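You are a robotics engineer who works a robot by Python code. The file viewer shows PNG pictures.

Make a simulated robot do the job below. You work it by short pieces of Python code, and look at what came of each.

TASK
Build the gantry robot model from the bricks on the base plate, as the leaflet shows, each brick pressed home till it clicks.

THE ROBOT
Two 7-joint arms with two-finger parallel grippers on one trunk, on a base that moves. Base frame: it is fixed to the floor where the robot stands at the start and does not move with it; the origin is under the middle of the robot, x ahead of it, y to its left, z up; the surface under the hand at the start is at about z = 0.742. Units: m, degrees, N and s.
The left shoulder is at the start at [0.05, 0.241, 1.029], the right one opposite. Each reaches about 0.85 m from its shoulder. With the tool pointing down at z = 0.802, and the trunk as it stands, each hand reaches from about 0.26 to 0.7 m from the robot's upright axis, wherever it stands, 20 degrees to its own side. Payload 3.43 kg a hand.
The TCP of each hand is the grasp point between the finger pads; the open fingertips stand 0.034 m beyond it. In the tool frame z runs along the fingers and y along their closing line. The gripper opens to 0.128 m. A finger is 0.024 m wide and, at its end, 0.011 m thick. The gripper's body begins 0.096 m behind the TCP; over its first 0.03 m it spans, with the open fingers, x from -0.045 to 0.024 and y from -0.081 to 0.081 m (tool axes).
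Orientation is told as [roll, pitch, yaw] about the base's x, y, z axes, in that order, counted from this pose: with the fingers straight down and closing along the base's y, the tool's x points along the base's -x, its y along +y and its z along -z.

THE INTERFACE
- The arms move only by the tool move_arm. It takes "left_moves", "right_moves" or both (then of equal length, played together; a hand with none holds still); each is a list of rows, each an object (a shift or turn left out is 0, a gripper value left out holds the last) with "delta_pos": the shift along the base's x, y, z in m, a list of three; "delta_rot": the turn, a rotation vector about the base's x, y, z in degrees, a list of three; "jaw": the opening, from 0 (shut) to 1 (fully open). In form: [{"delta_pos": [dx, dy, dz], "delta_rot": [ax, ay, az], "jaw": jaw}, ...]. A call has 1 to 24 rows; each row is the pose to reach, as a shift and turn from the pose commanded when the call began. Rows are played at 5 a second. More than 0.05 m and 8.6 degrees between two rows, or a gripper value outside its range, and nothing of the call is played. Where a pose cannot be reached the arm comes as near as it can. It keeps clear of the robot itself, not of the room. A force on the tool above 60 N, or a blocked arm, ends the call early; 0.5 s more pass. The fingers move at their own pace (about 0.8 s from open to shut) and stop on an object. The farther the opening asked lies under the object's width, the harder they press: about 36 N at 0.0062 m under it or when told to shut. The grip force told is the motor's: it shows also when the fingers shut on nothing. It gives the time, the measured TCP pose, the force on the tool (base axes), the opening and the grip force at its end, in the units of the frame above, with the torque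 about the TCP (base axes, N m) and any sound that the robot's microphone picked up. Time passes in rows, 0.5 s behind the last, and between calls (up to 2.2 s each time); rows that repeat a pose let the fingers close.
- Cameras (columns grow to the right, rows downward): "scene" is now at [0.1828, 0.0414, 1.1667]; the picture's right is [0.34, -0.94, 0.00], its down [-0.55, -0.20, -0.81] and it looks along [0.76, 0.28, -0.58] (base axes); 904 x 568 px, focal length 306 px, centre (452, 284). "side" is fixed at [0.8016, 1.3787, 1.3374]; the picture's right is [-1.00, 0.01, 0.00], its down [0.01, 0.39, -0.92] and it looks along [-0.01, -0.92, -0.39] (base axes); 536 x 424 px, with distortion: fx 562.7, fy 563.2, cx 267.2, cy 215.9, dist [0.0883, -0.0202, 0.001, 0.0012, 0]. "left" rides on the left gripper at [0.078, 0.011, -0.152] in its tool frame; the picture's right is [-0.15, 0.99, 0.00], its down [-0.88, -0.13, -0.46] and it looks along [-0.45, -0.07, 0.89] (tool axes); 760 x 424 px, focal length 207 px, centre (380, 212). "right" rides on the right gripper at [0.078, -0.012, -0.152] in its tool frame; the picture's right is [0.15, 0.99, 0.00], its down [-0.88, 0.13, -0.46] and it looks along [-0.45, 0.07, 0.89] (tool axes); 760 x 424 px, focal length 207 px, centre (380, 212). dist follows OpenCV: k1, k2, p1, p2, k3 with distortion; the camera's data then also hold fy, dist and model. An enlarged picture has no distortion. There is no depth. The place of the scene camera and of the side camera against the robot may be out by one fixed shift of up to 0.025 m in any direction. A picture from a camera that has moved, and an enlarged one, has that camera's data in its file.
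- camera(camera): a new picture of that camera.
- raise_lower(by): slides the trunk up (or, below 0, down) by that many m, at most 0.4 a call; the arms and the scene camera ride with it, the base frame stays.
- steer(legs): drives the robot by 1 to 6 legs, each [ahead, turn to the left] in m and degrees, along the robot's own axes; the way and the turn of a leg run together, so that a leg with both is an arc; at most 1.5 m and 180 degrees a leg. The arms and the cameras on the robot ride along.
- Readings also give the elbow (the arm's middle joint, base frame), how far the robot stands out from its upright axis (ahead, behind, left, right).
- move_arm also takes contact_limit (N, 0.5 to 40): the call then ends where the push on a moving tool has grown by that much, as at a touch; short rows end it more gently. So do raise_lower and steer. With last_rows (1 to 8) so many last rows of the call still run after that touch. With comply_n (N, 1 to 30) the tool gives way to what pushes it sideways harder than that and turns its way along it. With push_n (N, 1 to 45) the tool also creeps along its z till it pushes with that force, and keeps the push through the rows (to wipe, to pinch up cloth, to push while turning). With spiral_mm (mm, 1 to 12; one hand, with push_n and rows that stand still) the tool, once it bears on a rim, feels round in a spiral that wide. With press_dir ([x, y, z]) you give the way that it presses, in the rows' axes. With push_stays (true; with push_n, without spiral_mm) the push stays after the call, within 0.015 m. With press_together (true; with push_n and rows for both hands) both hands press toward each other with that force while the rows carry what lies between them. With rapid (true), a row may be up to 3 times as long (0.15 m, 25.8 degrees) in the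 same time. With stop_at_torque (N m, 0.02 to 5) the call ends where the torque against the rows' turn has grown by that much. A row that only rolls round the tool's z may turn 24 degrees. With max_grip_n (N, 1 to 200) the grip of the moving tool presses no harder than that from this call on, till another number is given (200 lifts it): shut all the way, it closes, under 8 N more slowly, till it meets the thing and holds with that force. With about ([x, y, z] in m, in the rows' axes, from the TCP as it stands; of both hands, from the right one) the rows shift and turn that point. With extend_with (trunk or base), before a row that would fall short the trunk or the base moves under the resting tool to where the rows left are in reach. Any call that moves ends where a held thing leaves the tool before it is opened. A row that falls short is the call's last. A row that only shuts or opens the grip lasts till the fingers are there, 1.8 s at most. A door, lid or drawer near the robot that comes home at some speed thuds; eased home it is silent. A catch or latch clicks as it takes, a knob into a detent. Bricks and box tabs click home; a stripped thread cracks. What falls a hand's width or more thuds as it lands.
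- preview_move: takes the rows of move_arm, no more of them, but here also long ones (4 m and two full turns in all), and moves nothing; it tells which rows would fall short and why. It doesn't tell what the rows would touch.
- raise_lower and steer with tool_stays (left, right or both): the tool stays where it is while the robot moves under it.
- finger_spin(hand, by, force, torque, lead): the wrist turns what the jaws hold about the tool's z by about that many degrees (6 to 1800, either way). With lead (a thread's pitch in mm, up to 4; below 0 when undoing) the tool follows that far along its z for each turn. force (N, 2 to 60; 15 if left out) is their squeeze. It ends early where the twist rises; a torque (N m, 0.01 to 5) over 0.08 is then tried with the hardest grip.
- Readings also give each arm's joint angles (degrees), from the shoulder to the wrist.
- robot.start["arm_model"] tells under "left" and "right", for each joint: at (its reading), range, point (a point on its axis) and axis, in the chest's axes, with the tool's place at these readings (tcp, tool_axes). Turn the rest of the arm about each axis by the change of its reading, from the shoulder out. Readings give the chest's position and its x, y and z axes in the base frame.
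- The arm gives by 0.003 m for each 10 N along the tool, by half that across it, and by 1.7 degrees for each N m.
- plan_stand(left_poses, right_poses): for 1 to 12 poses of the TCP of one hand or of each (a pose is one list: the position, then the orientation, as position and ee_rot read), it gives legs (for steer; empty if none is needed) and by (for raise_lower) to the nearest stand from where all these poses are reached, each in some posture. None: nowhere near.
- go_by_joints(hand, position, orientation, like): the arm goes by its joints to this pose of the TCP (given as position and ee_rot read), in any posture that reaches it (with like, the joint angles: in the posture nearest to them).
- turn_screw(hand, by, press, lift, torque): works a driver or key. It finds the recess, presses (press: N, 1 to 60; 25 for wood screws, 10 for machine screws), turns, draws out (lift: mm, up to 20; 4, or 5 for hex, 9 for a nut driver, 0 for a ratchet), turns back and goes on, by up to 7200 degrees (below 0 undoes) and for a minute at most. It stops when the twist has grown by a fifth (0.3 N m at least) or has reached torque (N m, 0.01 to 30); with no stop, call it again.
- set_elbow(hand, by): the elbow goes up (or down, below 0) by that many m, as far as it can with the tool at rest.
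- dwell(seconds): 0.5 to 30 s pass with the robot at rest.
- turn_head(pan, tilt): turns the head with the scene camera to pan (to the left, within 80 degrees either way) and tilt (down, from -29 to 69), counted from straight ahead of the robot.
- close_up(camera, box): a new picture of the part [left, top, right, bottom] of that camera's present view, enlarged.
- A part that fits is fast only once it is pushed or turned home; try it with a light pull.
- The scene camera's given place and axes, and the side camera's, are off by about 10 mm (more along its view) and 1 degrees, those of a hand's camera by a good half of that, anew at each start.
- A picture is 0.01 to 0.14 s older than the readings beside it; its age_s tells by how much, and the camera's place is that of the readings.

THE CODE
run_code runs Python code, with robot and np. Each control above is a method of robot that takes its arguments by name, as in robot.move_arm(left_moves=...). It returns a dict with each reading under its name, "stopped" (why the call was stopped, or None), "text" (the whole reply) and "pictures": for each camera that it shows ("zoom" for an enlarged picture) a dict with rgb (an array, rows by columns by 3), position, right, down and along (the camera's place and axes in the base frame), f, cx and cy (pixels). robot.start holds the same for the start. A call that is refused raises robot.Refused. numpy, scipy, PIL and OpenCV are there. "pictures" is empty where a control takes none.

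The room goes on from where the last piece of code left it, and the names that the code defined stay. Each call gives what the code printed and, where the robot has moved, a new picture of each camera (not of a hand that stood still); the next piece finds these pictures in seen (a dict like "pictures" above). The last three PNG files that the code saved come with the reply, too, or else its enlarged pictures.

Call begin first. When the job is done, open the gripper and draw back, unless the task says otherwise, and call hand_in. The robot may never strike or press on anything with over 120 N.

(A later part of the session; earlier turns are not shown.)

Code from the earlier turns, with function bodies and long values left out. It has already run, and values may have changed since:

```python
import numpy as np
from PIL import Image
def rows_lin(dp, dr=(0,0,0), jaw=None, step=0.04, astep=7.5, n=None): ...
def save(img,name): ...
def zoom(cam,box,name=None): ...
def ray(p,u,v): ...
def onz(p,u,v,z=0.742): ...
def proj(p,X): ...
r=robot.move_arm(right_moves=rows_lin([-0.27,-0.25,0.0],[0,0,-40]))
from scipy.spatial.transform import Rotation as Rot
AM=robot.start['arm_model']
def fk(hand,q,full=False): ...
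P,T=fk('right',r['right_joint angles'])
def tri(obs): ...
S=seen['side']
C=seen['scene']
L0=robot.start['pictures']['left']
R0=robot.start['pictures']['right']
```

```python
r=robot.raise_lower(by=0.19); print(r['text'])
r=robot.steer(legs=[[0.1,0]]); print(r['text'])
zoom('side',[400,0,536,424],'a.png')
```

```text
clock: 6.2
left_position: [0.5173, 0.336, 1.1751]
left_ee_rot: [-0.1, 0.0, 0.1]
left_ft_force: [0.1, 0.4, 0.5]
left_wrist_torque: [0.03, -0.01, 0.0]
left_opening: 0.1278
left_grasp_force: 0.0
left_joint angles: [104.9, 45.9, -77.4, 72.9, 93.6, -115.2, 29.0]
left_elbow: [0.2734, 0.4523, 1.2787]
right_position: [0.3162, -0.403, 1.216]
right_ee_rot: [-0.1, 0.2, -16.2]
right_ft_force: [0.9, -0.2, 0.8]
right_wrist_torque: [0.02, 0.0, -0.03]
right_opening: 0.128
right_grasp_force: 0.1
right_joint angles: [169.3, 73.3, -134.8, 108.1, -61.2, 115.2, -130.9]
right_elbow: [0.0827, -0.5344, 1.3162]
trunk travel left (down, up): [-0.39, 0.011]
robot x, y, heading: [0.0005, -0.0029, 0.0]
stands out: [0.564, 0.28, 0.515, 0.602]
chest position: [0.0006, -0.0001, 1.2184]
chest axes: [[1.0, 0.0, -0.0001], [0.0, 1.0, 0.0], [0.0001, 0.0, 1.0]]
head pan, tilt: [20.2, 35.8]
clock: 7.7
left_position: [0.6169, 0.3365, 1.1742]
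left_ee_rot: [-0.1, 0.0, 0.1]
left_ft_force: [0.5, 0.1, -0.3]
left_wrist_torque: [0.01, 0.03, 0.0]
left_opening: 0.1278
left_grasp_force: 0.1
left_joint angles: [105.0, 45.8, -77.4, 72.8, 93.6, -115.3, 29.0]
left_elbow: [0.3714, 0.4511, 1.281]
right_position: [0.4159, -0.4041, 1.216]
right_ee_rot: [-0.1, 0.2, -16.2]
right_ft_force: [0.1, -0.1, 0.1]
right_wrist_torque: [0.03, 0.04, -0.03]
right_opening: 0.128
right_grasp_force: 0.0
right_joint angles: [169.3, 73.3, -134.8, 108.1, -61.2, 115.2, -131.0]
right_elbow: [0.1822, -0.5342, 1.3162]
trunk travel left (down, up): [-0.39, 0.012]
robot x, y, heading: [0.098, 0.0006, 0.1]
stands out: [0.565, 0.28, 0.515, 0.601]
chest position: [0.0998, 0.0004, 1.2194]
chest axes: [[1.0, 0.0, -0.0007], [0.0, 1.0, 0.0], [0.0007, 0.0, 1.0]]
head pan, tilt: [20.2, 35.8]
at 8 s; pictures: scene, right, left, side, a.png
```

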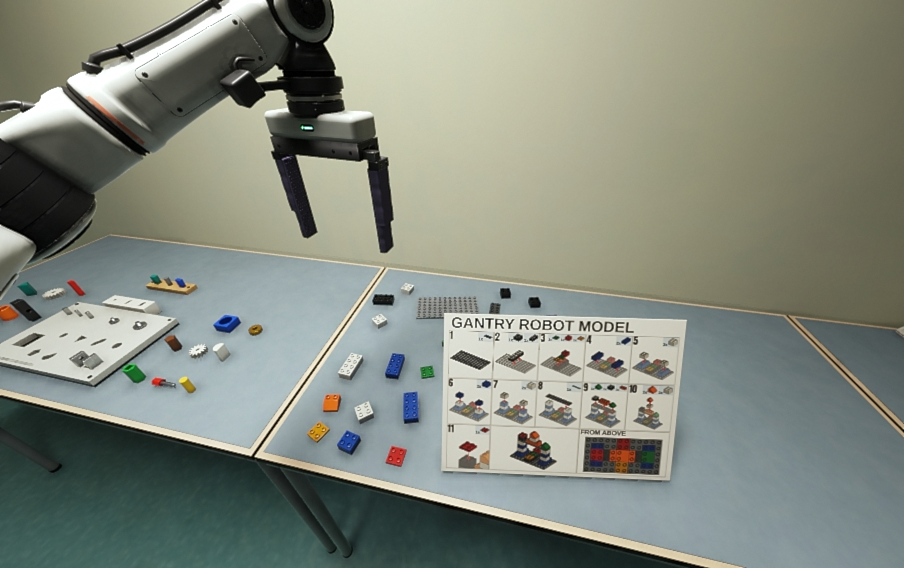

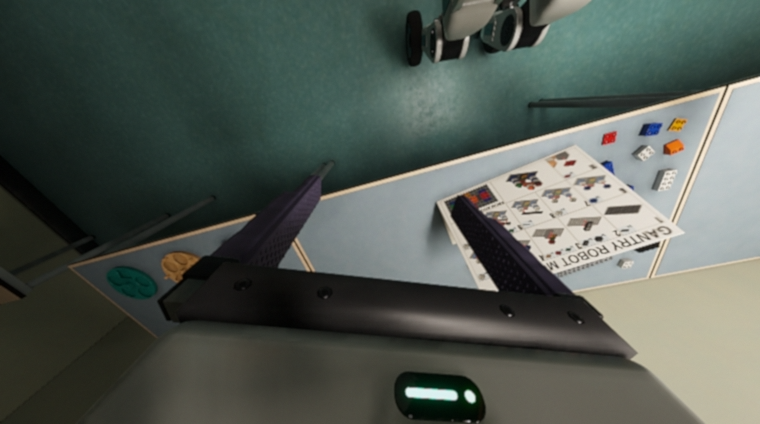

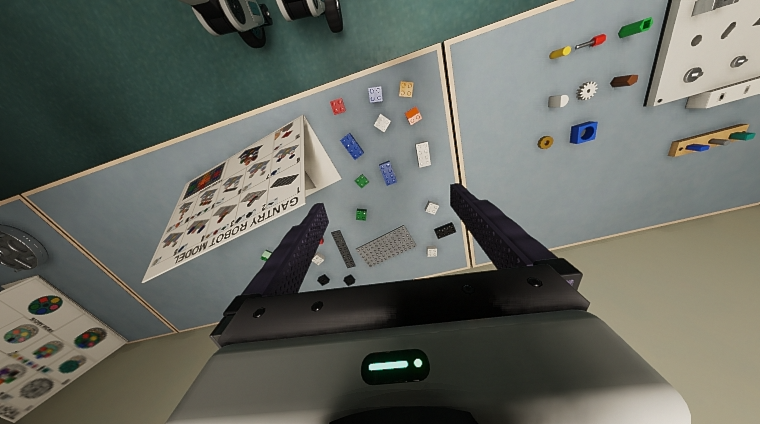

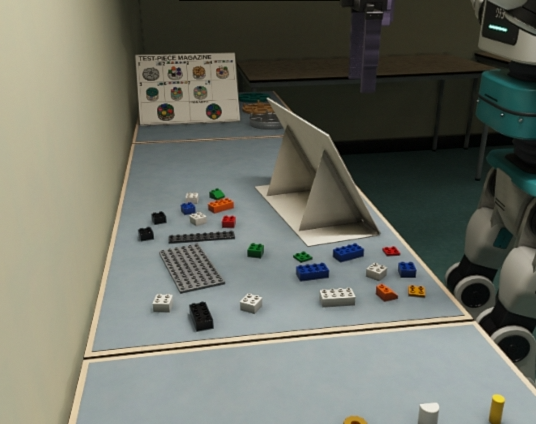

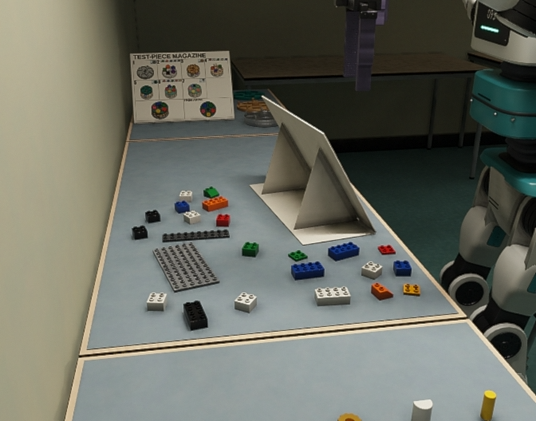

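```python
r=robot.steer(legs=[[0.05,0],[0,-81.7]]); print(r['text'])
r=robot.turn_head(pan=80,tilt=55)
zoom('side',[410,0,536,200],'a.png')
zoom('side',[410,150,536,350],'b.png')
```

```text
clock: 12.1
left_position: [0.5762, -0.4447, 1.1747]
left_ee_rot: [0.0, 0.0, -79.1]
left_ft_force: [0.0, 0.1, -0.4]
left_wrist_torque: [-0.01, 0.0, 0.0]
left_opening: 0.1278
left_grasp_force: 0.0
left_joint angles: [104.9, 45.9, -77.4, 72.8, 93.5, -115.3, 28.9]
left_elbow: [0.6404, -0.1819, 1.2778]
right_position: [-0.1887, -0.3878, 1.216]
right_ee_rot: [-0.1, 0.2, -95.3]
right_ft_force: [-1.1, 0.4, -0.2]
right_wrist_torque: [-0.04, 0.0, -0.01]
right_opening: 0.128
right_grasp_force: 0.1
right_joint angles: [169.3, 73.4, -134.8, 108.1, -61.2, 115.3, -131.0]
right_elbow: [-0.3602, -0.1795, 1.3158]
trunk travel left (down, up): [-0.39, 0.012]
robot x, y, heading: [0.1487, 0.0029, -79.0]
stands out: [0.564, 0.28, 0.515, 0.601]
chest position: [0.1468, 0.0001, 1.218]
chest axes: [[0.189, -0.982, 0.0], [0.982, 0.189, -0.0001], [0.0001, 0.0, 1.0]]
head pan, tilt: [20.2, 35.8]
at 14 s; pictures: scene, right, left, side, a.png, b.png
```

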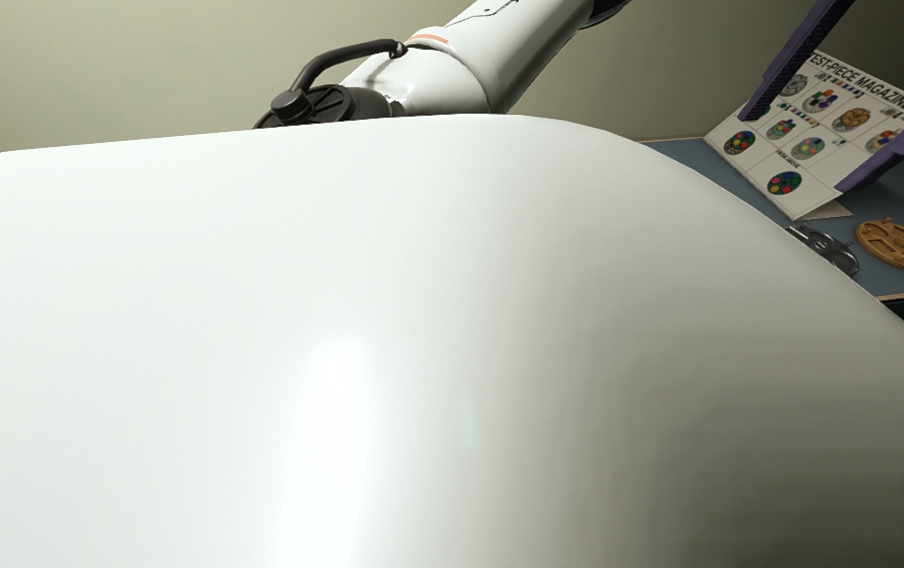

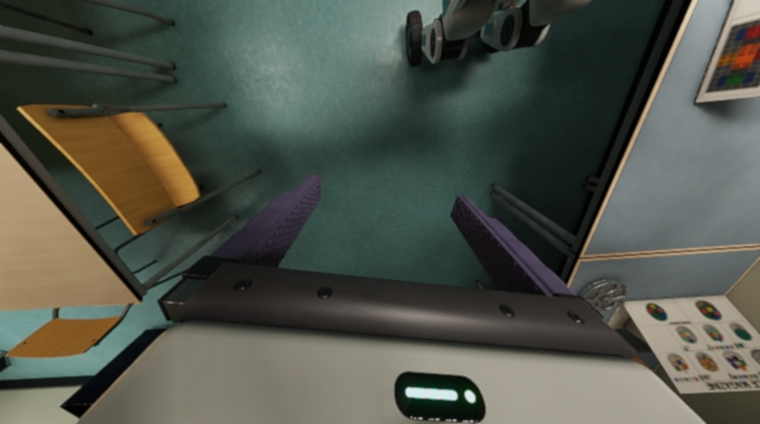

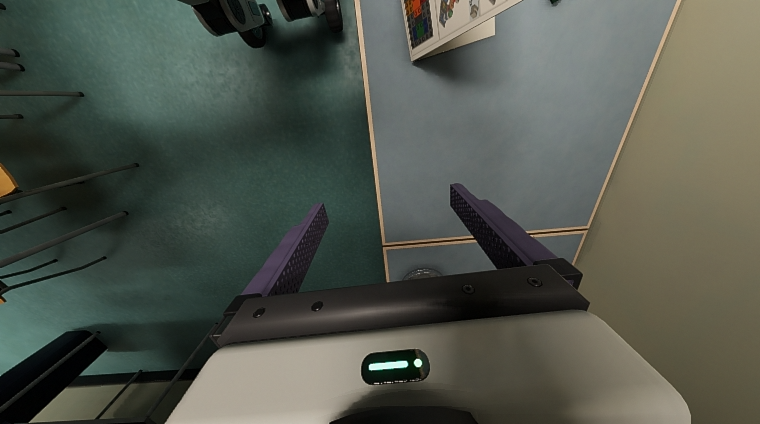

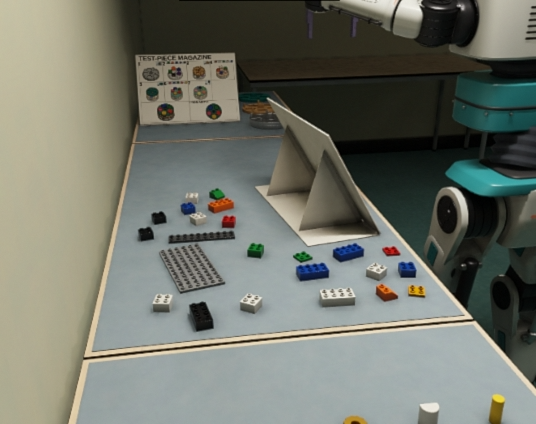

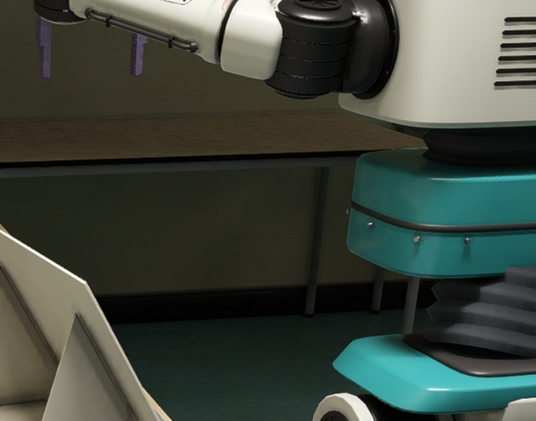

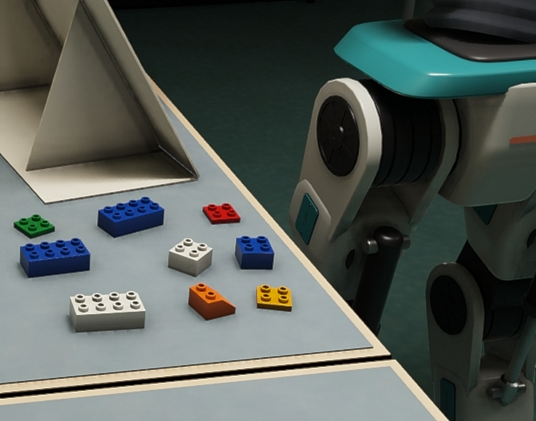

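```python
R0m=np.diag([-1.,1.,-1.])
ST={}
def upd(r):
    for k,v in r.items():
        if k not in('pictures',): ST[k]=v
    return r
upd(r)
def RofE(e): return Rot.from_euler('xyz',e,degrees=True).as_matrix()@R0m
def EofR(R): return Rot.from_matrix(R@R0m.T).as_euler('xyz',degrees=True)
def pose(hand='left'):
    return np.array(ST[hand+'_position'],float), RofE(ST[hand+'_ee_rot'])
def brief(r=None,hand='left'):
    r=r or ST
    extra=[l for l in r['text'].split('\n') if not any(l.startswith(k) for k in ('clock','left_','right_','trunk travel','robot x','stands out','chest','head pan','left joints allow','right joints allow'))]
    print('P',np.array(r[hand+'_position']),'E',r[hand+'_ee_rot'],'F',r[hand+'_ft_force'],'T',r[hand+'_wrist_torque'],'open',r[hand+'_opening'],'gf',r[hand+'_grasp_force'],'stop',r['stopped'],extra)
def mk_rows(dp,dr,jaw=None,step=0.04,astep=7.5,hold=0):
    rows=rows_lin(dp,dr,jaw,step,astep)
    return rows+[rows[-1]]*hold
def delta_to(P,E,hand='left'):
    p,R=pose(hand)
    dp=np.array(P,float)-p if P is not None else np.zeros(3)
    dr=np.degrees(Rot.from_matrix(RofE(E)@R.T).as_rotvec()) if E is not None else np.zeros(3)
    return dp,dr
def mv(dp,dr=(0,0,0),jaw=None,hand='left',step=0.04,astep=7.5,hold=0,**kw):
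    dp=np.array(dp,float);dr=np.array(dr,float)
    n=max(1,int(np.ceil(max(np.linalg.norm(dp)/step, np.linalg.norm(dr)/astep))))
    parts=int(np.ceil(n/(24-hold)))
    for i in range(parts):
        rows=mk_rows(dp/parts,dr/parts,jaw,step*1.0001,astep*1.0001,hold)
        r=upd(robot.move_arm(**{hand+'_moves':rows},**kw))
        if r['stopped'] or 'out of reach' in r['text']: break
    return r
def prev(P,E,hand='left'):
    dp,dr=delta_to(P,E,hand)
    n=min(24,max(1,int(np.ceil(max(np.linalg.norm(dp)/0.04, np.linalg.norm(dr)/7.5)))))
    return robot.preview_move(**{hand+'_moves':rows_lin(dp,dr,n=n)})['text']
def goto(P,E=None,jaw=None,hand='left',**kw):
    dp,dr=delta_to(P,E,hand)
    return mv(dp,dr,jaw,hand,**kw)
print(prev([0.8,-0.1,1.15],[0,0,-79]))
r=goto([0.8,-0.1,1.15],[0,0,-79]); brief(r); print(r['left_joint angles'],r['left_elbow'])
```

```text
left hand would fall short: row 7, 8, 9, 10, 11 (row 7: joint 1, 6 at its end (1 is at the shoulder); short by 0.018 m and 0.0 degrees; another posture of the arm reaches the last pose; with extend_with the robot looks for a place from which the rows are in reach)
P [ 0.7072 -0.2411  1.159 ] E [-0.1, -0.1, -79.2] F [-0.5, 0.4, 0.2] T [0.02, 0.02, -0.01] open 0.1278 gf 0.0 stop None ['left hand out of reach, approached as far as the arm can: row 7 (row 7: joint 1, 6 at its end (1 is at the shoulder); short by 0.018 m and 0.0 degrees)']
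[167.8, 83.5, -140.8, 98.0, 101.1, -115.4, 13.4] [0.6988, 0.0309, 1.2612]
at 16 s; pictures: scene, left, side
```

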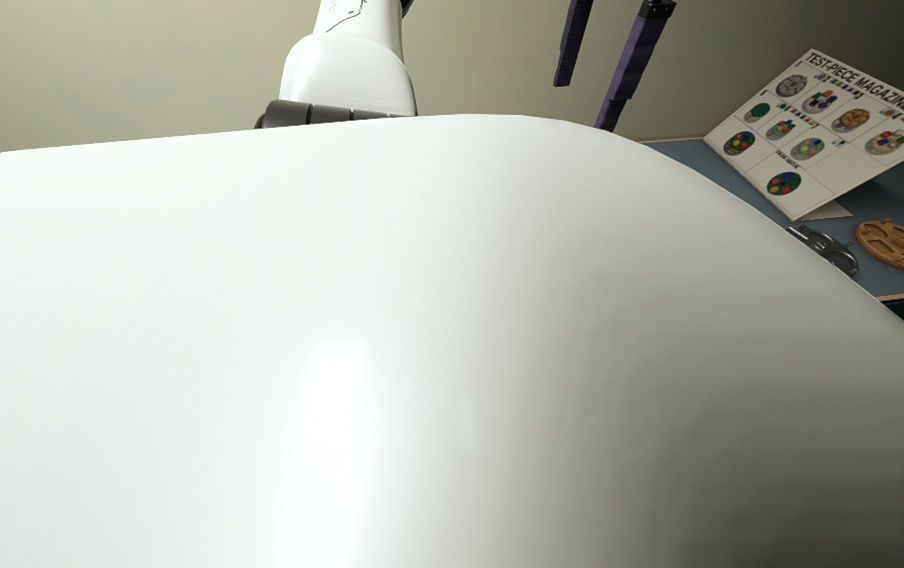

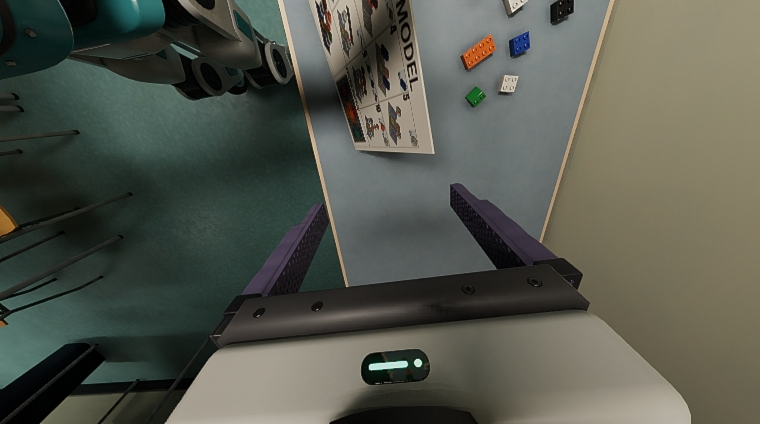

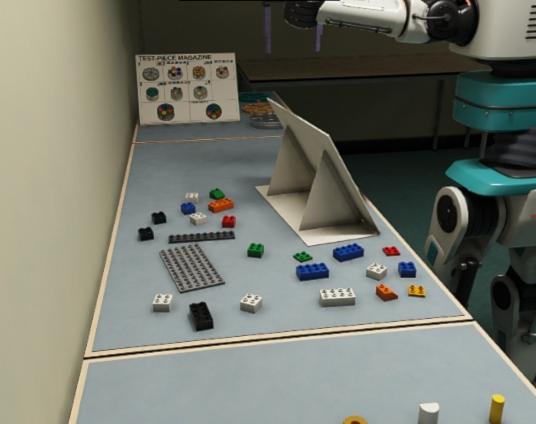

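```python
from scipy.optimize import least_squares
RNG=np.array(AM['left']['range'])
def chest():
    return np.array(ST['chest position']), np.array(ST['chest axes']).T
def ik(P,E,cpos=None,cR=None,q0=None,hand='left',pref=None,w=0.002):
    if cpos is None: cpos,cR=chest()
    Pl=cR.T@(np.array(P)-cpos); Rl=cR.T@RofE(E)
    mid=RNG.mean(1); half=(RNG[:,1]-RNG[:,0])/2
    def f(q):
        p,R=fk(hand,q)
        reg=((q-mid)/half)**3 if pref is None else (q-pref)/60
        return np.r_[(p-Pl)*10,Rot.from_matrix(R@Rl.T).as_rotvec()*2,w*10*reg]
    s=least_squares(f,np.clip(q0,RNG[:,0]+.5,RNG[:,1]-.5),bounds=(RNG[:,0],RNG[:,1]))
    p,R,pts=fk(hand,s.x,True)
    return s.x,np.linalg.norm(p-Pl),(cR@pts.T).T+cpos
rs=np.random.RandomState(0)
print(np.array(ST['chest axes']))
for P,E in [([0.85,-0.05,1.1],[0,0,-79]),([0.85,0.05,1.08],[0,0,10])]:
    sols=[]
    for k in range(14):
        q,e,pts=ik(P,E,q0=rs.uniform(RNG[:,0],RNG[:,1]))
        if e<0.002: print(np.round(q),round(e,4),pts[3])
    print()
```

```text
[[ 0.1886 -0.9821  0.    ]
 [ 0.9821  0.1886  0.    ]
 [ 0.      0.      1.    ]]
[126.  26.  87.  86.  57.  80.  70.] 0.0 [ 0.587  -0.1894  1.3787]
[ 49. 124. -57.  86. 112. -89. -32.] 0.0 [0.6332 0.1583 1.334 ]
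[126.  26.  87.  86.  57.  80.  70.] 0.0 [ 0.587  -0.1894  1.3787]
[126.  26.  87.  86.  57.  80.  70.] 0.0 [ 0.587  -0.1894  1.3787]
[ 119.   27.   84.   86. -117.  -85. -113.] 0.0 [ 0.5918 -0.2029  1.3545]
[ 120.   27.   84.   86. -117.  -85. -113.] 0.0 [ 0.5918 -0.2029  1.3546]
[ 31. 132. -57.  86. -53.  77. 141.] 0.0 [0.6153 0.1291 1.393 ]
[ 119.   27.   84.   86. -117.  -85. -113.] 0.0 [ 0.5918 -0.2029  1.3546]

[120.  38.  78.  87.  66.  84. 142.] 0.0 [ 0.6351 -0.1588  1.3412]
[120.  38.  78.  87.  66.  84. 142.] 0.0 [ 0.6351 -0.1588  1.3412]
[  60.  134.  -72.   87.  -70.   87. -135.] 0.0 [0.5948 0.2087 1.3248]
[  60.  134.  -72.   87.  -70.   87. -135.] 0.0 [0.5948 0.2087 1.3248]
[ 119.   39.   78.   87. -113.  -84.  -38.] 0.0 [ 0.6361 -0.1602  1.3372]
[ 119.   39.   78.   87. -113.  -84.  -38.] 0.0 [ 0.6361 -0.1602  1.3372]
[120.  38.  78.  87.  66.  84. 142.] 0.0 [ 0.6351 -0.1588  1.3412]
[-38. 144. -96.  87.  45.  69. 153.] 0.0 [ 0.6151 -0.1121  1.4104]
at 16 s; pictures: none, as the robot has not moved
```

```python
HIST=[]
HIST.append(('a',dict(seen),dict(ST)))
r=upd(robot.turn_head(pan=30,tilt=45))
r=upd(robot.steer(legs=[[-0.6,0]])); brief(r); print(r['robot x, y, heading'],r['chest position'])
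```

```text
P [0.5966 0.3451 1.1582] E [0.1, 0.0, -79.1] F [-0.9, 0.1, 0.3] T [0.01, -0.01, -0.02] open 0.1278 gf 0.1 stop None []
[0.0357, 0.5841, -79.1] [0.0352, 0.5854, 1.2205]
at 21 s; pictures: scene, right, left, side
```

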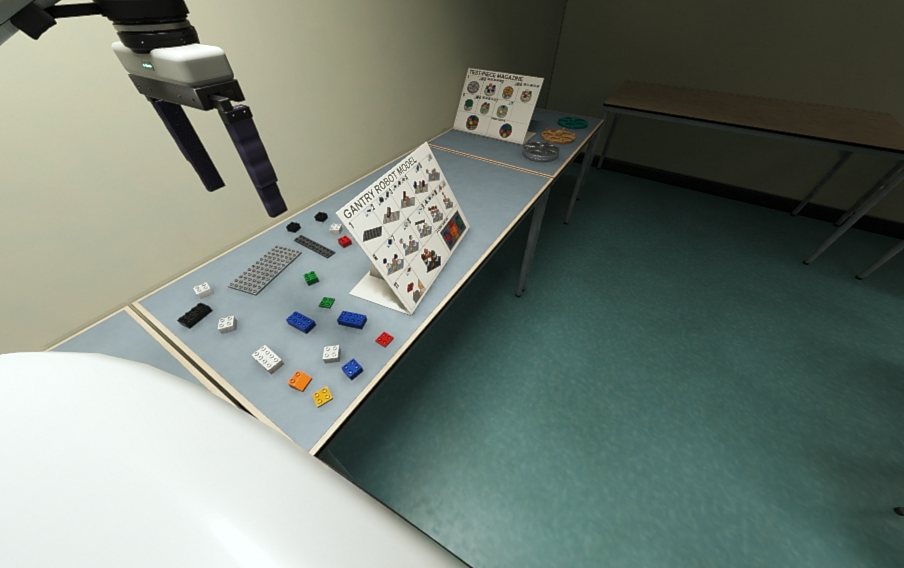

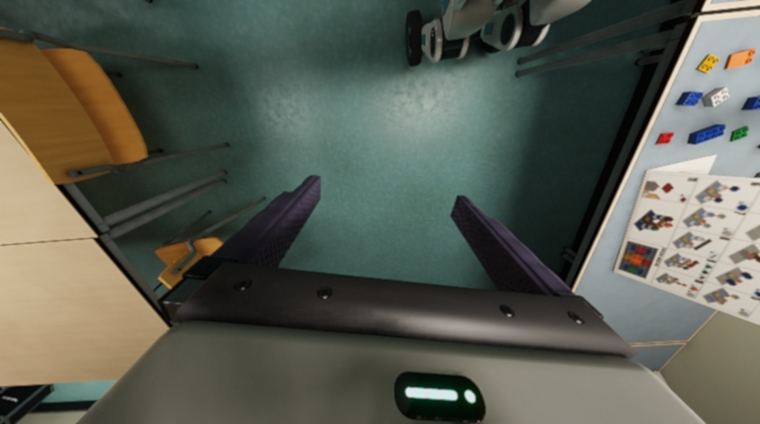

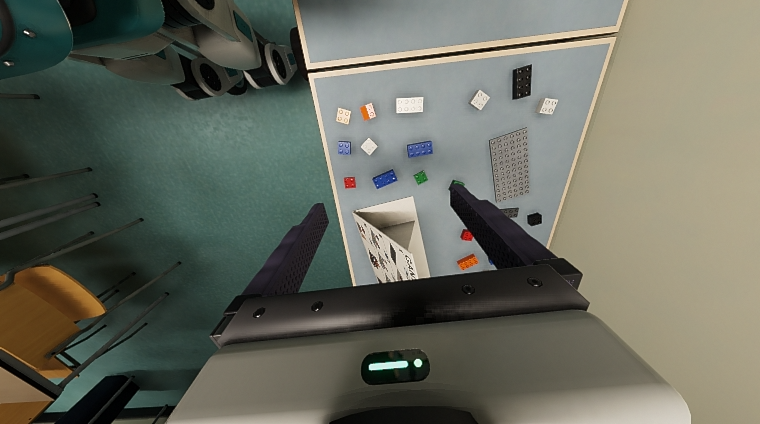

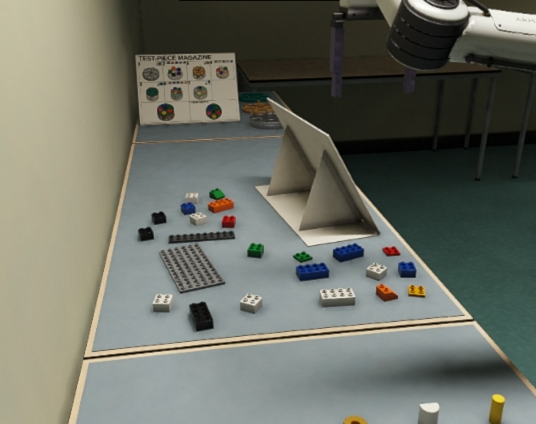

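```python
HIST.append(('b',dict(seen),dict(ST)))
P=[0.72,0.56,1.14];E=[0,0,-79]
q,e,pts=ik(P,E,q0=np.array([119,27,84,86,-117,-85,-113.])); print(q,e,pts[3])
try:
    r=upd(robot.go_by_joints(hand='left',position=P,orientation=E,like=[float(x) for x in q])); brief(r); print(r['left_joint angles'],r['left_elbow'])
except robot.Refused as ex: print('refused',ex)
```

```text
[ 124.5288   25.2424   77.4853   88.2448 -120.9419  -87.6274 -116.1814] 4.428560151174881e-06 [0.4704 0.3922 1.3781]
refused it found no way there; nothing moved
at 21 s; pictures: scene, side
```

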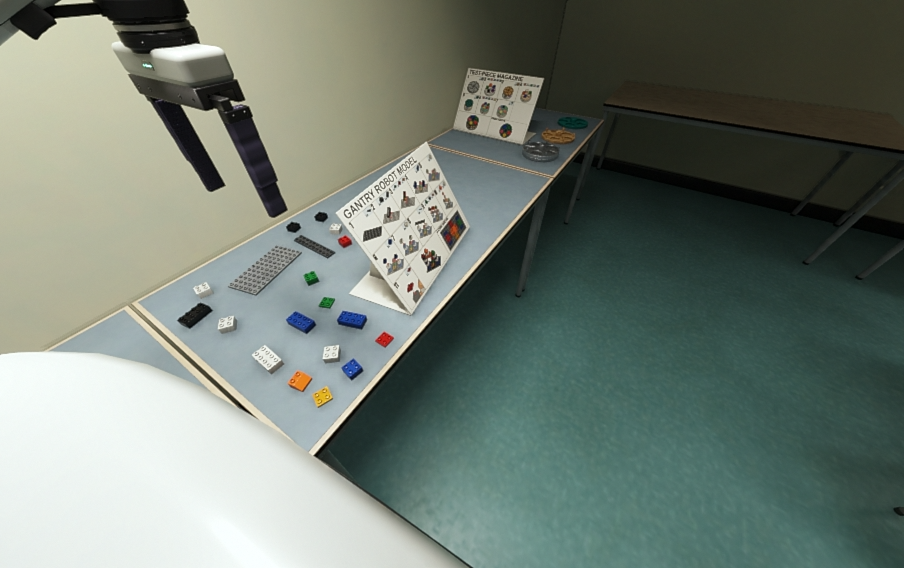

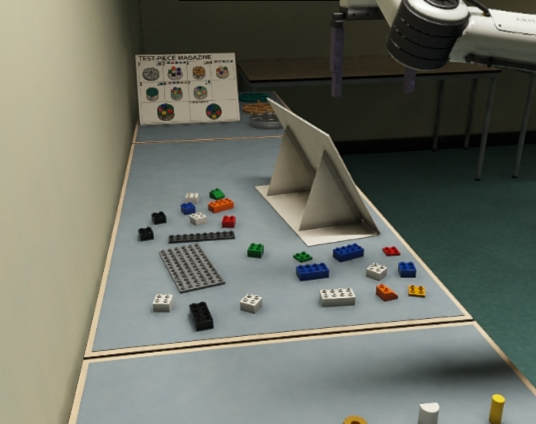

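```python
Z1=zoom('left',[300,20,620,200],'a.png')
Z2=zoom('left',[100,0,330,128],'b.png')
Lb=HIST[-1][1]['left']; La=HIST[-2][1]['left']
print('edge',onz(Lb,307,70),onz(Lb,348,285),onz(La,277,0),onz(La,345,287),'farcorner',onz(Lb,617,36),onz(La,615,0))
rough={}
for n,(u,v,z) in dict(yp=(343,115,.748),osl=(368,111,.755),w24=(410,105,.761),w2=(481,100,.761),k24=(522,81,.761),w1=(549,105,.761),b22a=(344,147,.761),w3=(369,146,.761),b24a=(420,149,.761),rp=(350,182,.748),b24b=(385,179,.761),gp=(421,177,.748),g22=(457,184,.761),pl1=(489,136,.748),pl2=(527,127,.748),pl3=(528,193,.748),pl4=(493,201,.748),k2=(535,218,.761),red=(466,235,.761),o24=(468,261,.761)).items():
    rough[n]=onz(Lb,u,v,z)
for n,(u,v,z) in dict(o24b=(478,51,.761),b22b=(520,43,.761),w4=(509,84,.761),gs=(476,96,.755),k1=(563,9,.761),w5=(515,2,.761),lfTR=(434,153,1.005),lfBR=(355,150,.742)).items():
    rough[n]=onz(La,u,v,z)
TO=np.array([0.425,0.505]); th=np.radians(8.3); Tn=np.array([np.cos(th),np.sin(th)]); Tt=np.array([-np.sin(th),np.cos(th)])
def ab(p): return np.array([(p[:2]-TO)@Tn,(p[:2]-TO)@Tt])
for n,p in rough.items(): print(n,p,ab(p))
```

```text
edge [0.4227 0.4906 0.742 ] [ 0.4978 -0.1815  0.742 ] [0.4849 0.0208 0.742 ] [ 0.5947 -0.779   0.742 ] farcorner [1.0968 0.5806 0.742 ] [1.169  0.0493 0.742 ]
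yp [0.5023 0.401  0.748 ] [ 0.0615 -0.1141]
osl [0.5642 0.4126 0.755 ] [ 0.1244 -0.1115]
w24 [0.6634 0.4298 0.761 ] [ 0.225  -0.1089]
w2 [0.8282 0.4473 0.761 ] [ 0.3907 -0.1153]
k24 [0.9107 0.4886 0.761 ] [ 0.4782 -0.0864]
w1 [0.9916 0.4439 0.761 ] [ 0.5518 -0.1423]
b22a [0.5041 0.3268 0.761 ] [ 0.0526 -0.1877]
w3 [0.5684 0.3321 0.761 ] [ 0.1169 -0.1918]
b24a [0.7002 0.3302 0.761 ] [ 0.2471 -0.2127]
rp [0.5156 0.2285 0.748 ] [ 0.0497 -0.2867]
b24b [0.6142 0.2459 0.761 ] [ 0.1498 -0.2837]
gp [0.7157 0.2518 0.748 ] [ 0.2511 -0.2925]
g22 [0.8161 0.24   0.761 ] [ 0.3487 -0.3187]
pl1 [0.8761 0.368  0.748 ] [ 0.4266 -0.2007]
pl2 [0.966  0.3934 0.748 ] [ 0.5192 -0.1885]
pl3 [1.0347 0.2171 0.748 ] [ 0.5617 -0.3729]
pl4 [0.9399 0.1874 0.748 ] [ 0.4637 -0.3886]
k2 [1.0758 0.1426 0.761 ] [ 0.5917 -0.4526]
red [0.8808 0.0727 0.761 ] [ 0.3886 -0.4936]
o24 [ 0.9121 -0.0316  0.761 ] [ 0.4046 -0.6013]
o24b [ 0.9065 -0.0483  0.761 ] [ 0.3966 -0.617 ]
b22b [ 0.9912 -0.0312  0.761 ] [ 0.4829 -0.6124]
w4 [ 0.9922 -0.1049  0.761 ] [ 0.4732 -0.6854]
gs [ 0.9259 -0.1312  0.755 ] [ 0.4038 -0.7019]
k1 [1.0577 0.0251 0.761 ] [ 0.5568 -0.5662]
w5 [0.9591 0.0312 0.761 ] [ 0.4601 -0.5459]
lfTR [ 0.7831 -0.2189  1.005 ] [ 0.2499 -0.768 ]
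lfBR [ 0.6392 -0.2694  0.742 ] [ 0.1002 -0.7972]
at 21 s; pictures: a.png, b.png
```

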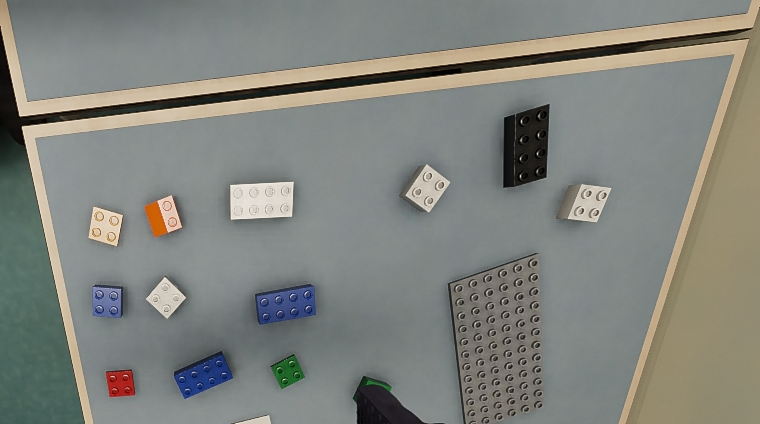

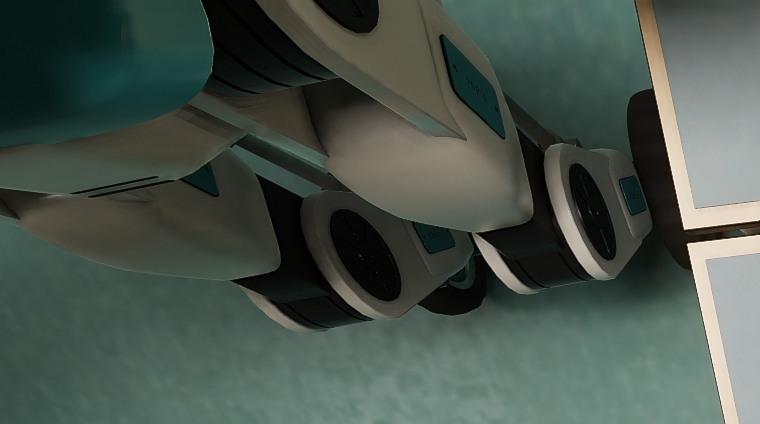

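```python
sp=dict(w1=(163,299),k24=(201,310),w2=(251,299),g22=(256,247),w24=(337,293),b24a=(313,268),b24b=(348,250),gp=(303,256),w3=(377,268),b22a=(407,266),rp=(391,250),yp=(417,290),red=(229,219),o24b=(221,203),w4=(192,196),b22b=(188,206),k1=(158,215),k2=(146,231))
S=seen['side']
def camadj(p,x):
    q=dict(p); R=Rot.from_rotvec(x[3:]).as_matrix()
    q['position']=np.array(p['position'])+x[:3]
    for k in('right','down','along'): q[k]=R@np.array(p[k])
    return q
def f(x):
    q=camadj(S,x); e=[]
    for n,(u,v) in sp.items():
        o,d=ray(q,u,v); d/=np.linalg.norm(d); e+=list(np.cross(rough[n]-o,d))
    return np.r_[e,x[:3]*0.3,x[3:]*0.2]
s=least_squares(f,np.zeros(6)); print(s.x,np.abs(s.fun).max()); SX=s.x
S2=camadj(S,SX)
sta=HIST[0][2]; cp=np.array(sta['chest position']);cR=np.array(sta['chest axes']).T
def zpix(Z,base,u,v): return ((u-Z['cx'])/Z['f']*base['f']+base['cx'],(v-Z['cy'])/Z['f']*base['f']+base['cy'])
u,v=zpix(Z2,Lb,472,85); print(u,v)
X,res=tri([(La,u,v),(S2,430,255)]); print('badge',X,res,cR.T@(X-cp))
for name,(u,v) in dict(disc=(438,218),top=(444,190),outer=(427,250),pelvis=(444,171)).items():
    o,d=ray(S2,u,v)
    for xr in(-0.05,0,0.05):
        ol=cR.T@(o-cp);dl=cR.T@d; t=(xr-ol[0])/dl[0]; print(name,xr,ol+t*dl+[0,0,cp[2]])
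Image.fromarray(HIST[0][1]['side']['rgb'][130:380,380:536]).resize((624,1000),Image.LANCZOS).save('a.png')
Rr=HIST[1][1]['right']; stb=HIST[1][2]; cpb=np.array(stb['chest position']);cRb=np.array(stb['chest axes']).T
print('right wheel',cRb.T@(onz(Rr,406,38,0.1)-cpb),cRb.T@(onz(Rr,413,66,0.1)-cpb),cRb.T@(onz(Rr,413,10,0.1)-cpb))
print('table leg feet',ab(onz(Rr,517,60,0.)),ab(onz(Rr,516,75,0.)))
```

```text
[ 0.0127 -0.0191 -0.0256 -0.0044 -0.0055 -0.0096] 0.007692569398560305
242.81943793911006 25.692330210772838
badge [0.3461 0.0058 0.6231] [0.0029 0.0029] [ 0.031   0.196  -0.5975]
disc -0.05 [-0.05    0.2357  0.767 ]
disc 0 [0.     0.2066 0.7436]
disc 0.05 [0.05   0.1775 0.7201]
top -0.05 [-0.05    0.2291  0.8393]
top 0 [0.     0.1997 0.8189]
top 0.05 [0.05   0.1703 0.7985]
outer -0.05 [-0.05    0.255   0.6821]
outer 0 [0.     0.2268 0.655 ]
outer 0.05 [0.05   0.1985 0.6278]
pelvis -0.05 [-0.05    0.2353  0.8874]
pelvis 0 [0.     0.2061 0.8692]
pelvis 0.05 [0.05   0.177  0.8509]
right wheel [-0.0382 -0.2288 -1.1205] [ 0.0779 -0.2026 -1.1204] [-0.1349 -0.1888 -1.1206]
table leg feet [0.0013 0.0382] [ 0.0098 -0.0309]
at 21 s; pictures: a.png
```

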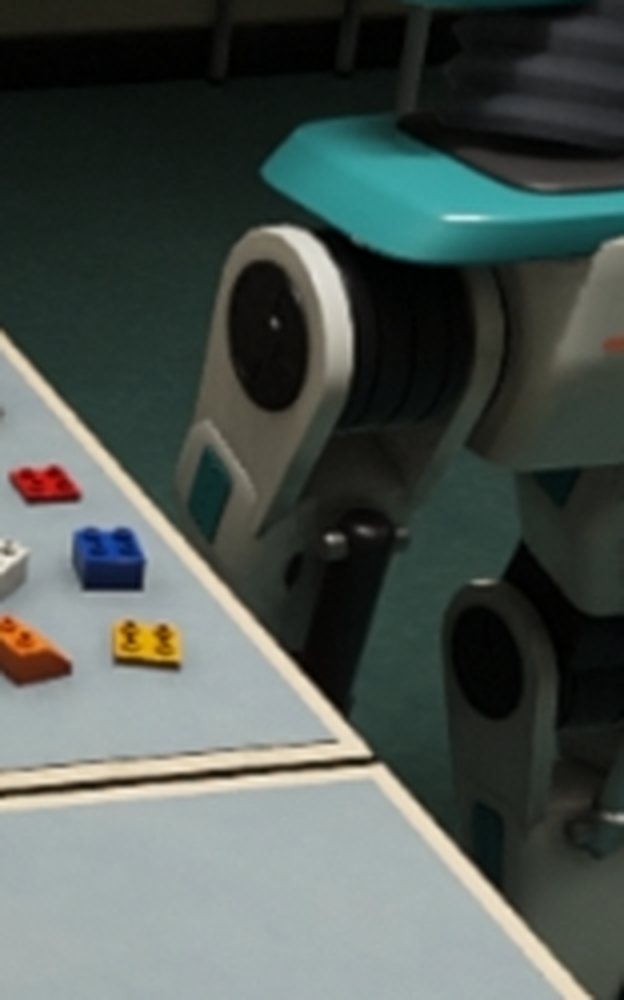

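```python
TO=np.array([0.4227,0.4906]); th=np.radians(7.8); Tn=np.array([np.cos(th),np.sin(th)]); Tt=np.array([-np.sin(th),np.cos(th)])
def xy(a,b): return TO+a*Tn+b*Tt
def stand(a,b,h,z):
    return np.r_[xy(a,b),z],Rot.from_euler('z',h,degrees=True).as_matrix()
pc=np.mean([rough[k] for k in('pl1','pl2','pl3','pl4')],0); print(pc,ab(pc))
famA=np.array([100,60,-90,60,90,-100,30.]); famB=np.array([110,40,78,70,-113,-84,-38.])
for h,a,b in[(-82,-0.265,-0.1),(-65,-0.255,-0.15)]:
  cp,cR=stand(a,b,h,1.17)
  print('heading',h,'shoulder',ab(cp+cR@[0.05,0.241,0]))
  for z in(0.785,0.95):
    for yaw in(20,-70):
      for nm,fam in(('A',famA),('B',famB)):
        q,e,pts=ik([pc[0],pc[1],z],[0,0,yaw],cp,cR,q0=fam)
        print(z,yaw,nm,np.round(q),round(e,4),ab(pts[3]),round(pts[3][2],3))
```

```text
[0.9541 0.2915 0.748 ] [ 0.4995 -0.2694]
heading -82 shoulder [-0.0238 -0.1492]
0.785 20 A [ 43.  97. -93.  56. 128. -55.  48.] 0.0 [ 0.2863 -0.1339] 1.184
0.785 20 B [ 63.  45. 107.  56. -73. -82.  -3.] 0.0 [ 0.2089 -0.3292] 1.07
0.785 -70 A [ 43.  97. -93.  56. 128. -55. -42.] 0.0 [ 0.2863 -0.1339] 1.184
0.785 -70 B [ 62.  45. 107.  56. -72. -82. -93.] 0.0 [ 0.2083 -0.3285] 1.068
0.95 20 A [ 53. 111. -72.  65. 109. -80.  56.] 0.0 [ 0.2723 -0.0778] 1.232
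0.95 20 B [ 104.   45.   93.   65. -105.  -83.   -7.] 0.0 [ 0.2108 -0.3469] 1.219
0.95 -70 A [ 53. 111. -72.  65. 109. -80. -34.] 0.0 [ 0.2723 -0.0777] 1.232
0.95 -70 B [ 105.   45.   93.   65. -105.  -82.  -96.] 0.0 [ 0.2109 -0.3464] 1.221
heading -65 shoulder [-0.01   -0.1265]
0.785 20 A [ 28.  81. -47.  59.  93. -70.  59.] 0.0 [ 0.2928 -0.0757] 1.122
0.785 20 B [ 70.  25.  99.  59. -75. -80.  -2.] 0.0 [ 0.2092 -0.3255] 1.076
0.785 -70 A [ 28.  81. -47.  59.  93. -70. -31.] 0.0 [ 0.2928 -0.0757] 1.122
0.785 -70 B [ 70.  25.  99.  59. -74. -81. -92.] 0.0 [ 0.2087 -0.3251] 1.074
0.95 20 A [ -4. 101. -10.  68. 106. -81.  61.] 0.0 [ 0.2882 -0.0594] 1.226
0.95 20 B [  99.   24.   96.   68. -102.  -84.   -6.] 0.0 [ 0.2091 -0.3425] 1.213
0.95 -70 A [ -4. 101. -10.  68. 106. -81. -29.] 0.0 [ 0.2882 -0.0593] 1.226
0.95 -70 B [ 100.   24.   97.   68. -102.  -84.  -96.] 0.0 [ 0.2091 -0.3422] 1.214
at 21 s; pictures: none, as the robot has not moved
```

```python
cp,cR=chest()
P=cp+cR@np.array([0.42,0.30,-0.12]); E=[0,0,-79]
q,e,pts=ik(P,E,q0=np.array([105,46,-77,73,94,-110,29.])); print(P,q,e,pts[3])
try:
    r=upd(robot.go_by_joints(hand='left',position=[float(x) for x in P],orientation=E,like=[float(x) for x in q])); brief(r); print(r['left_joint angles'],r['left_elbow'])
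except robot.Refused as ex: print('refused',ex)
Z=zoom('left',[230,0,480,140],'a.png')
```

```text
[0.409  0.2296 1.1002] [ 115.8986   60.9515 -100.5666  107.7675  105.5577  -97.7742   46.8361] 6.583723805225998e-06 [0.567  0.4814 1.2904]
P [0.4092 0.2302 1.1012] E [-0.1, 0.0, -79.2] F [-0.5, -0.5, 0.1] T [0.03, -0.04, -0.03] open 0.1278 gf 0.1 stop None []
[114.1, 61.0, -98.0, 107.6, 105.2, -99.0, 46.9] [0.5698, 0.4834, 1.2859]
at 23 s; pictures: scene, left, side, a.png
```

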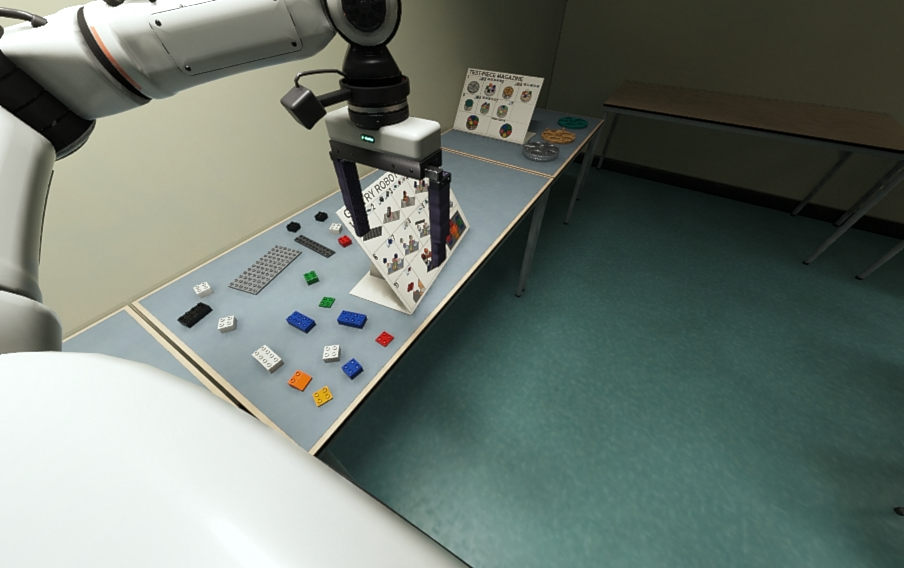

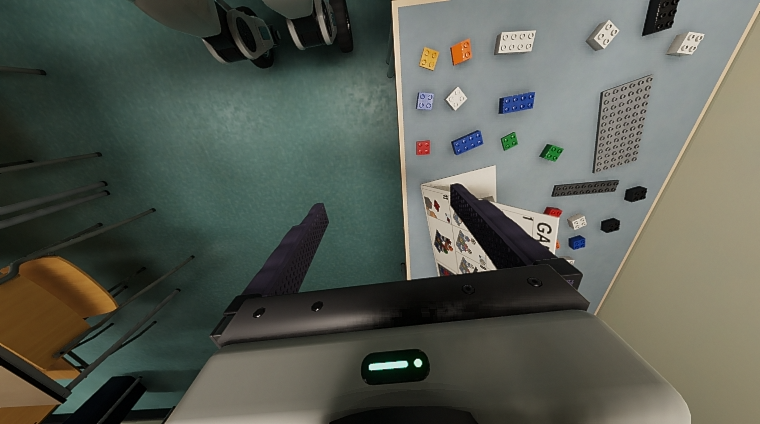

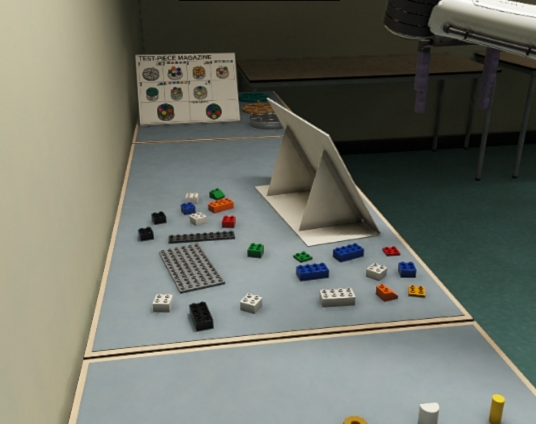

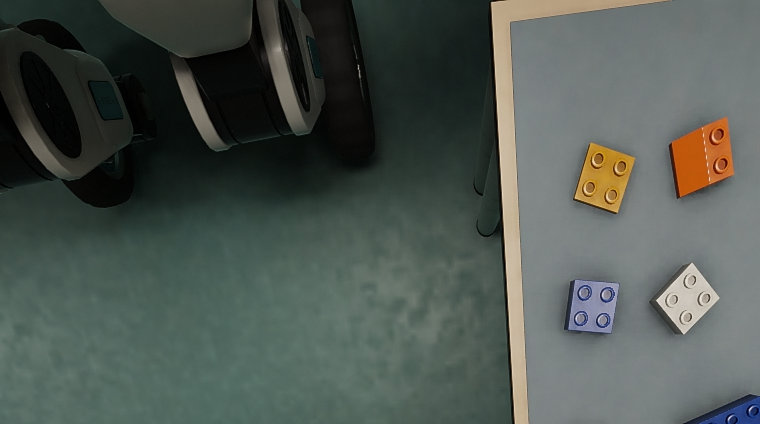

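```python
HIST.append(('c',dict(seen),dict(ST)))
cp,cR=chest(); Lc=seen['left']
print('legs',ab(onz(Z,476,228,0)),ab(onz(Z,473,186,0)))
for z in(0.1,0.2):
    print('wheel',z,cR.T@(onz(Z,375,140,z)-cp),cR.T@(onz(Z,365,60,z)-cp), ab(onz(Z,375,140,z)))
print('edge',ab(onz(Z,491,5)),ab(onz(Z,513,420)),ab(onz(Lc,407,278)))
print('robot',ab(cp),ST['robot x, y, heading'])
for n,(u,v,z) in dict(yp=(429,58,.748),rp=(423,147,.748),gp=(510,141,.748),k2=(636,192,.761),pl1=(601,92,.748),pl3=(638,162,.748)).items(): print(n,onz(Lc,u,v,z),rough[n])
```

```text
legs [ 0.0031 -0.0408] [0.0027 0.0172]
wheel 0.1 [ 0.0892  0.227  -1.1186] [-0.0004  0.2314 -1.1186] [-0.1395  0.0702]
wheel 0.2 [ 0.111   0.2344 -1.0186] [ 0.0292  0.2384 -1.0186] [-0.131   0.0488]
edge [-0.0056 -0.0094] [-0.0047 -0.2482] [-0.0006 -0.6901]
robot [-0.371  0.147] [0.0356, 0.5846, -79.1]
yp [0.4979 0.3992 0.748 ] [0.5023 0.401  0.748 ]
rp [0.5096 0.2286 0.748 ] [0.5156 0.2285 0.748 ]
gp [0.7101 0.2508 0.748 ] [0.7157 0.2518 0.748 ]
k2 [1.0625 0.144  0.761 ] [1.0758 0.1426 0.761 ]
pl1 [0.8693 0.3566 0.748 ] [0.8761 0.368  0.748 ]
pl3 [1.0373 0.2161 0.748 ] [1.0347 0.2171 0.748 ]
at 23 s; pictures: none, as the robot has not moved
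```

```python
def heading():
    A=np.array(ST['chest axes']); return np.degrees(np.arctan2(A[0][1],A[0][0]))
def where():
    cp,cR=chest(); print('robot a,b',ab(cp),'z',cp[2],'heading',round(heading(),2))
where()
r=upd(robot.steer(legs=[[-0.45,0]])); brief(r); where()
```

```text
robot a,b [-0.371  0.147] z 1.2186 heading -79.12
P [0.3225 0.6609 1.1015] E [-0.1, -0.2, -79.8] F [0.3, 1.3, 0.4] T [-0.06, -0.02, 0.01] open 0.1278 gf 0.1 stop None []
robot a,b [-0.393   0.5887] z 1.219 heading -79.73
at 26 s; pictures: scene, right, left, side
```

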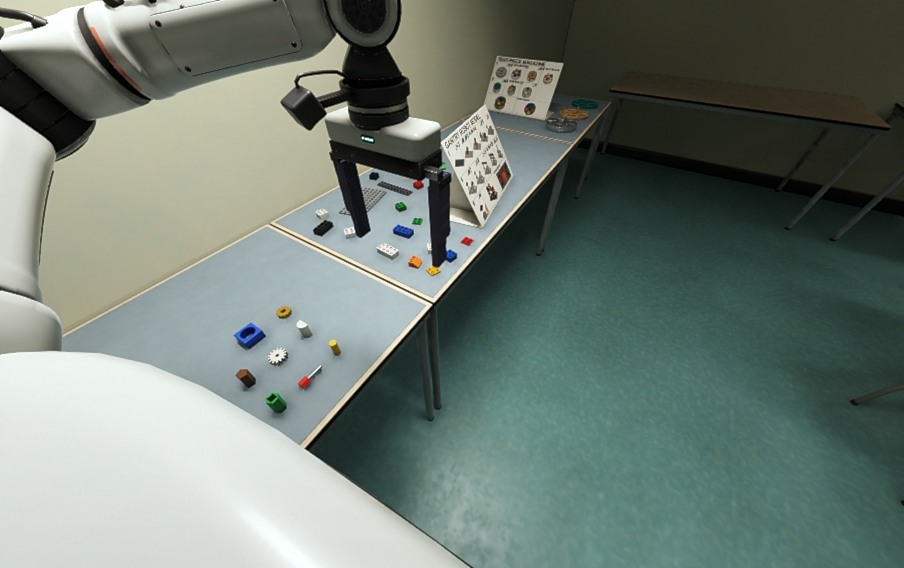

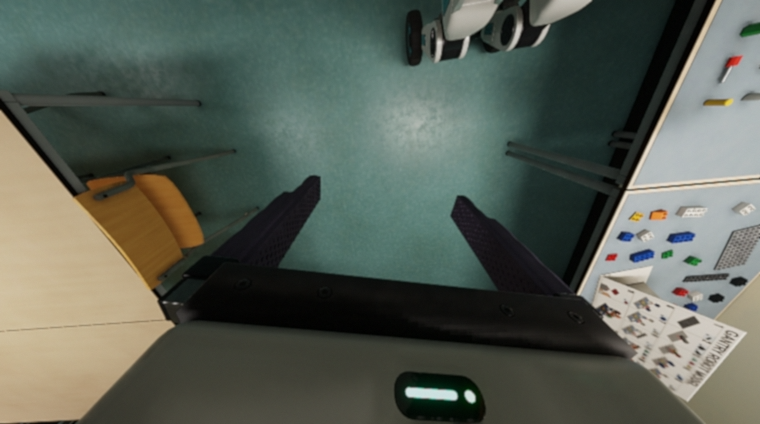

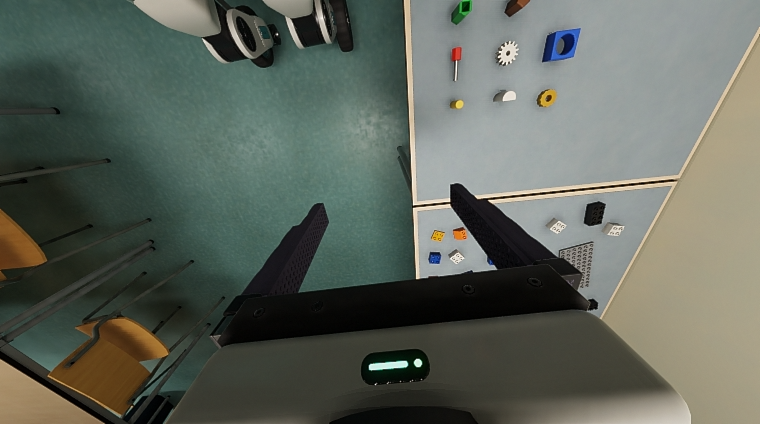

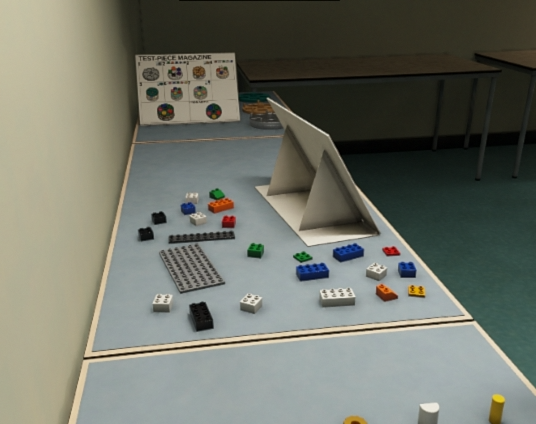

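```python
Ld=seen['left']; print(ab(onz(Ld,403,0)),ab(onz(Ld,412,205)),ab(onz(Ld,416,278)))
def turn_to(h,tol=0.5):
    for i in range(3):
        e=h-heading()
        if abs(e)<tol: break
        try: upd(robot.steer(legs=[[0,float(e)]]))
        except robot.Refused as ex: print(ex); break
turn_to(-61,1.5); where()
cp,cR=chest(); a0=ab(cp)[0]; s=np.sin(np.radians(heading()+82.2)); d=(-0.277-a0)/s; print(d)
r=upd(robot.steer(legs=[[float(d),0]])); brief(r); where()
turn_to(-82.2); brief(); where()
```

```text
[-0.0095  0.4248] [-0.0073  0.01  ] [-0.0033 -0.2613]
robot a,b [-0.3924  0.5874] z 1.219 heading -61.24
0.32257693536389803
P [0.5733 0.5068 1.1008] E [-0.1, -0.1, -61.5] F [-0.3, 0.3, -0.5] T [-0.04, 0.01, 0.0] open 0.1278 gf 0.1 stop None []
robot a,b [-0.2769  0.2843] z 1.219 heading -61.49
P [0.4629 0.3572 1.1008] E [0.0, 0.0, -82.5] F [0.8, 0.2, -0.2] T [-0.01, -0.05, -0.03] open 0.1278 gf 0.0 stop None []
robot a,b [-0.2764  0.2838] z 1.2189 heading -82.42
at 32 s; pictures: scene, right, left, side
```

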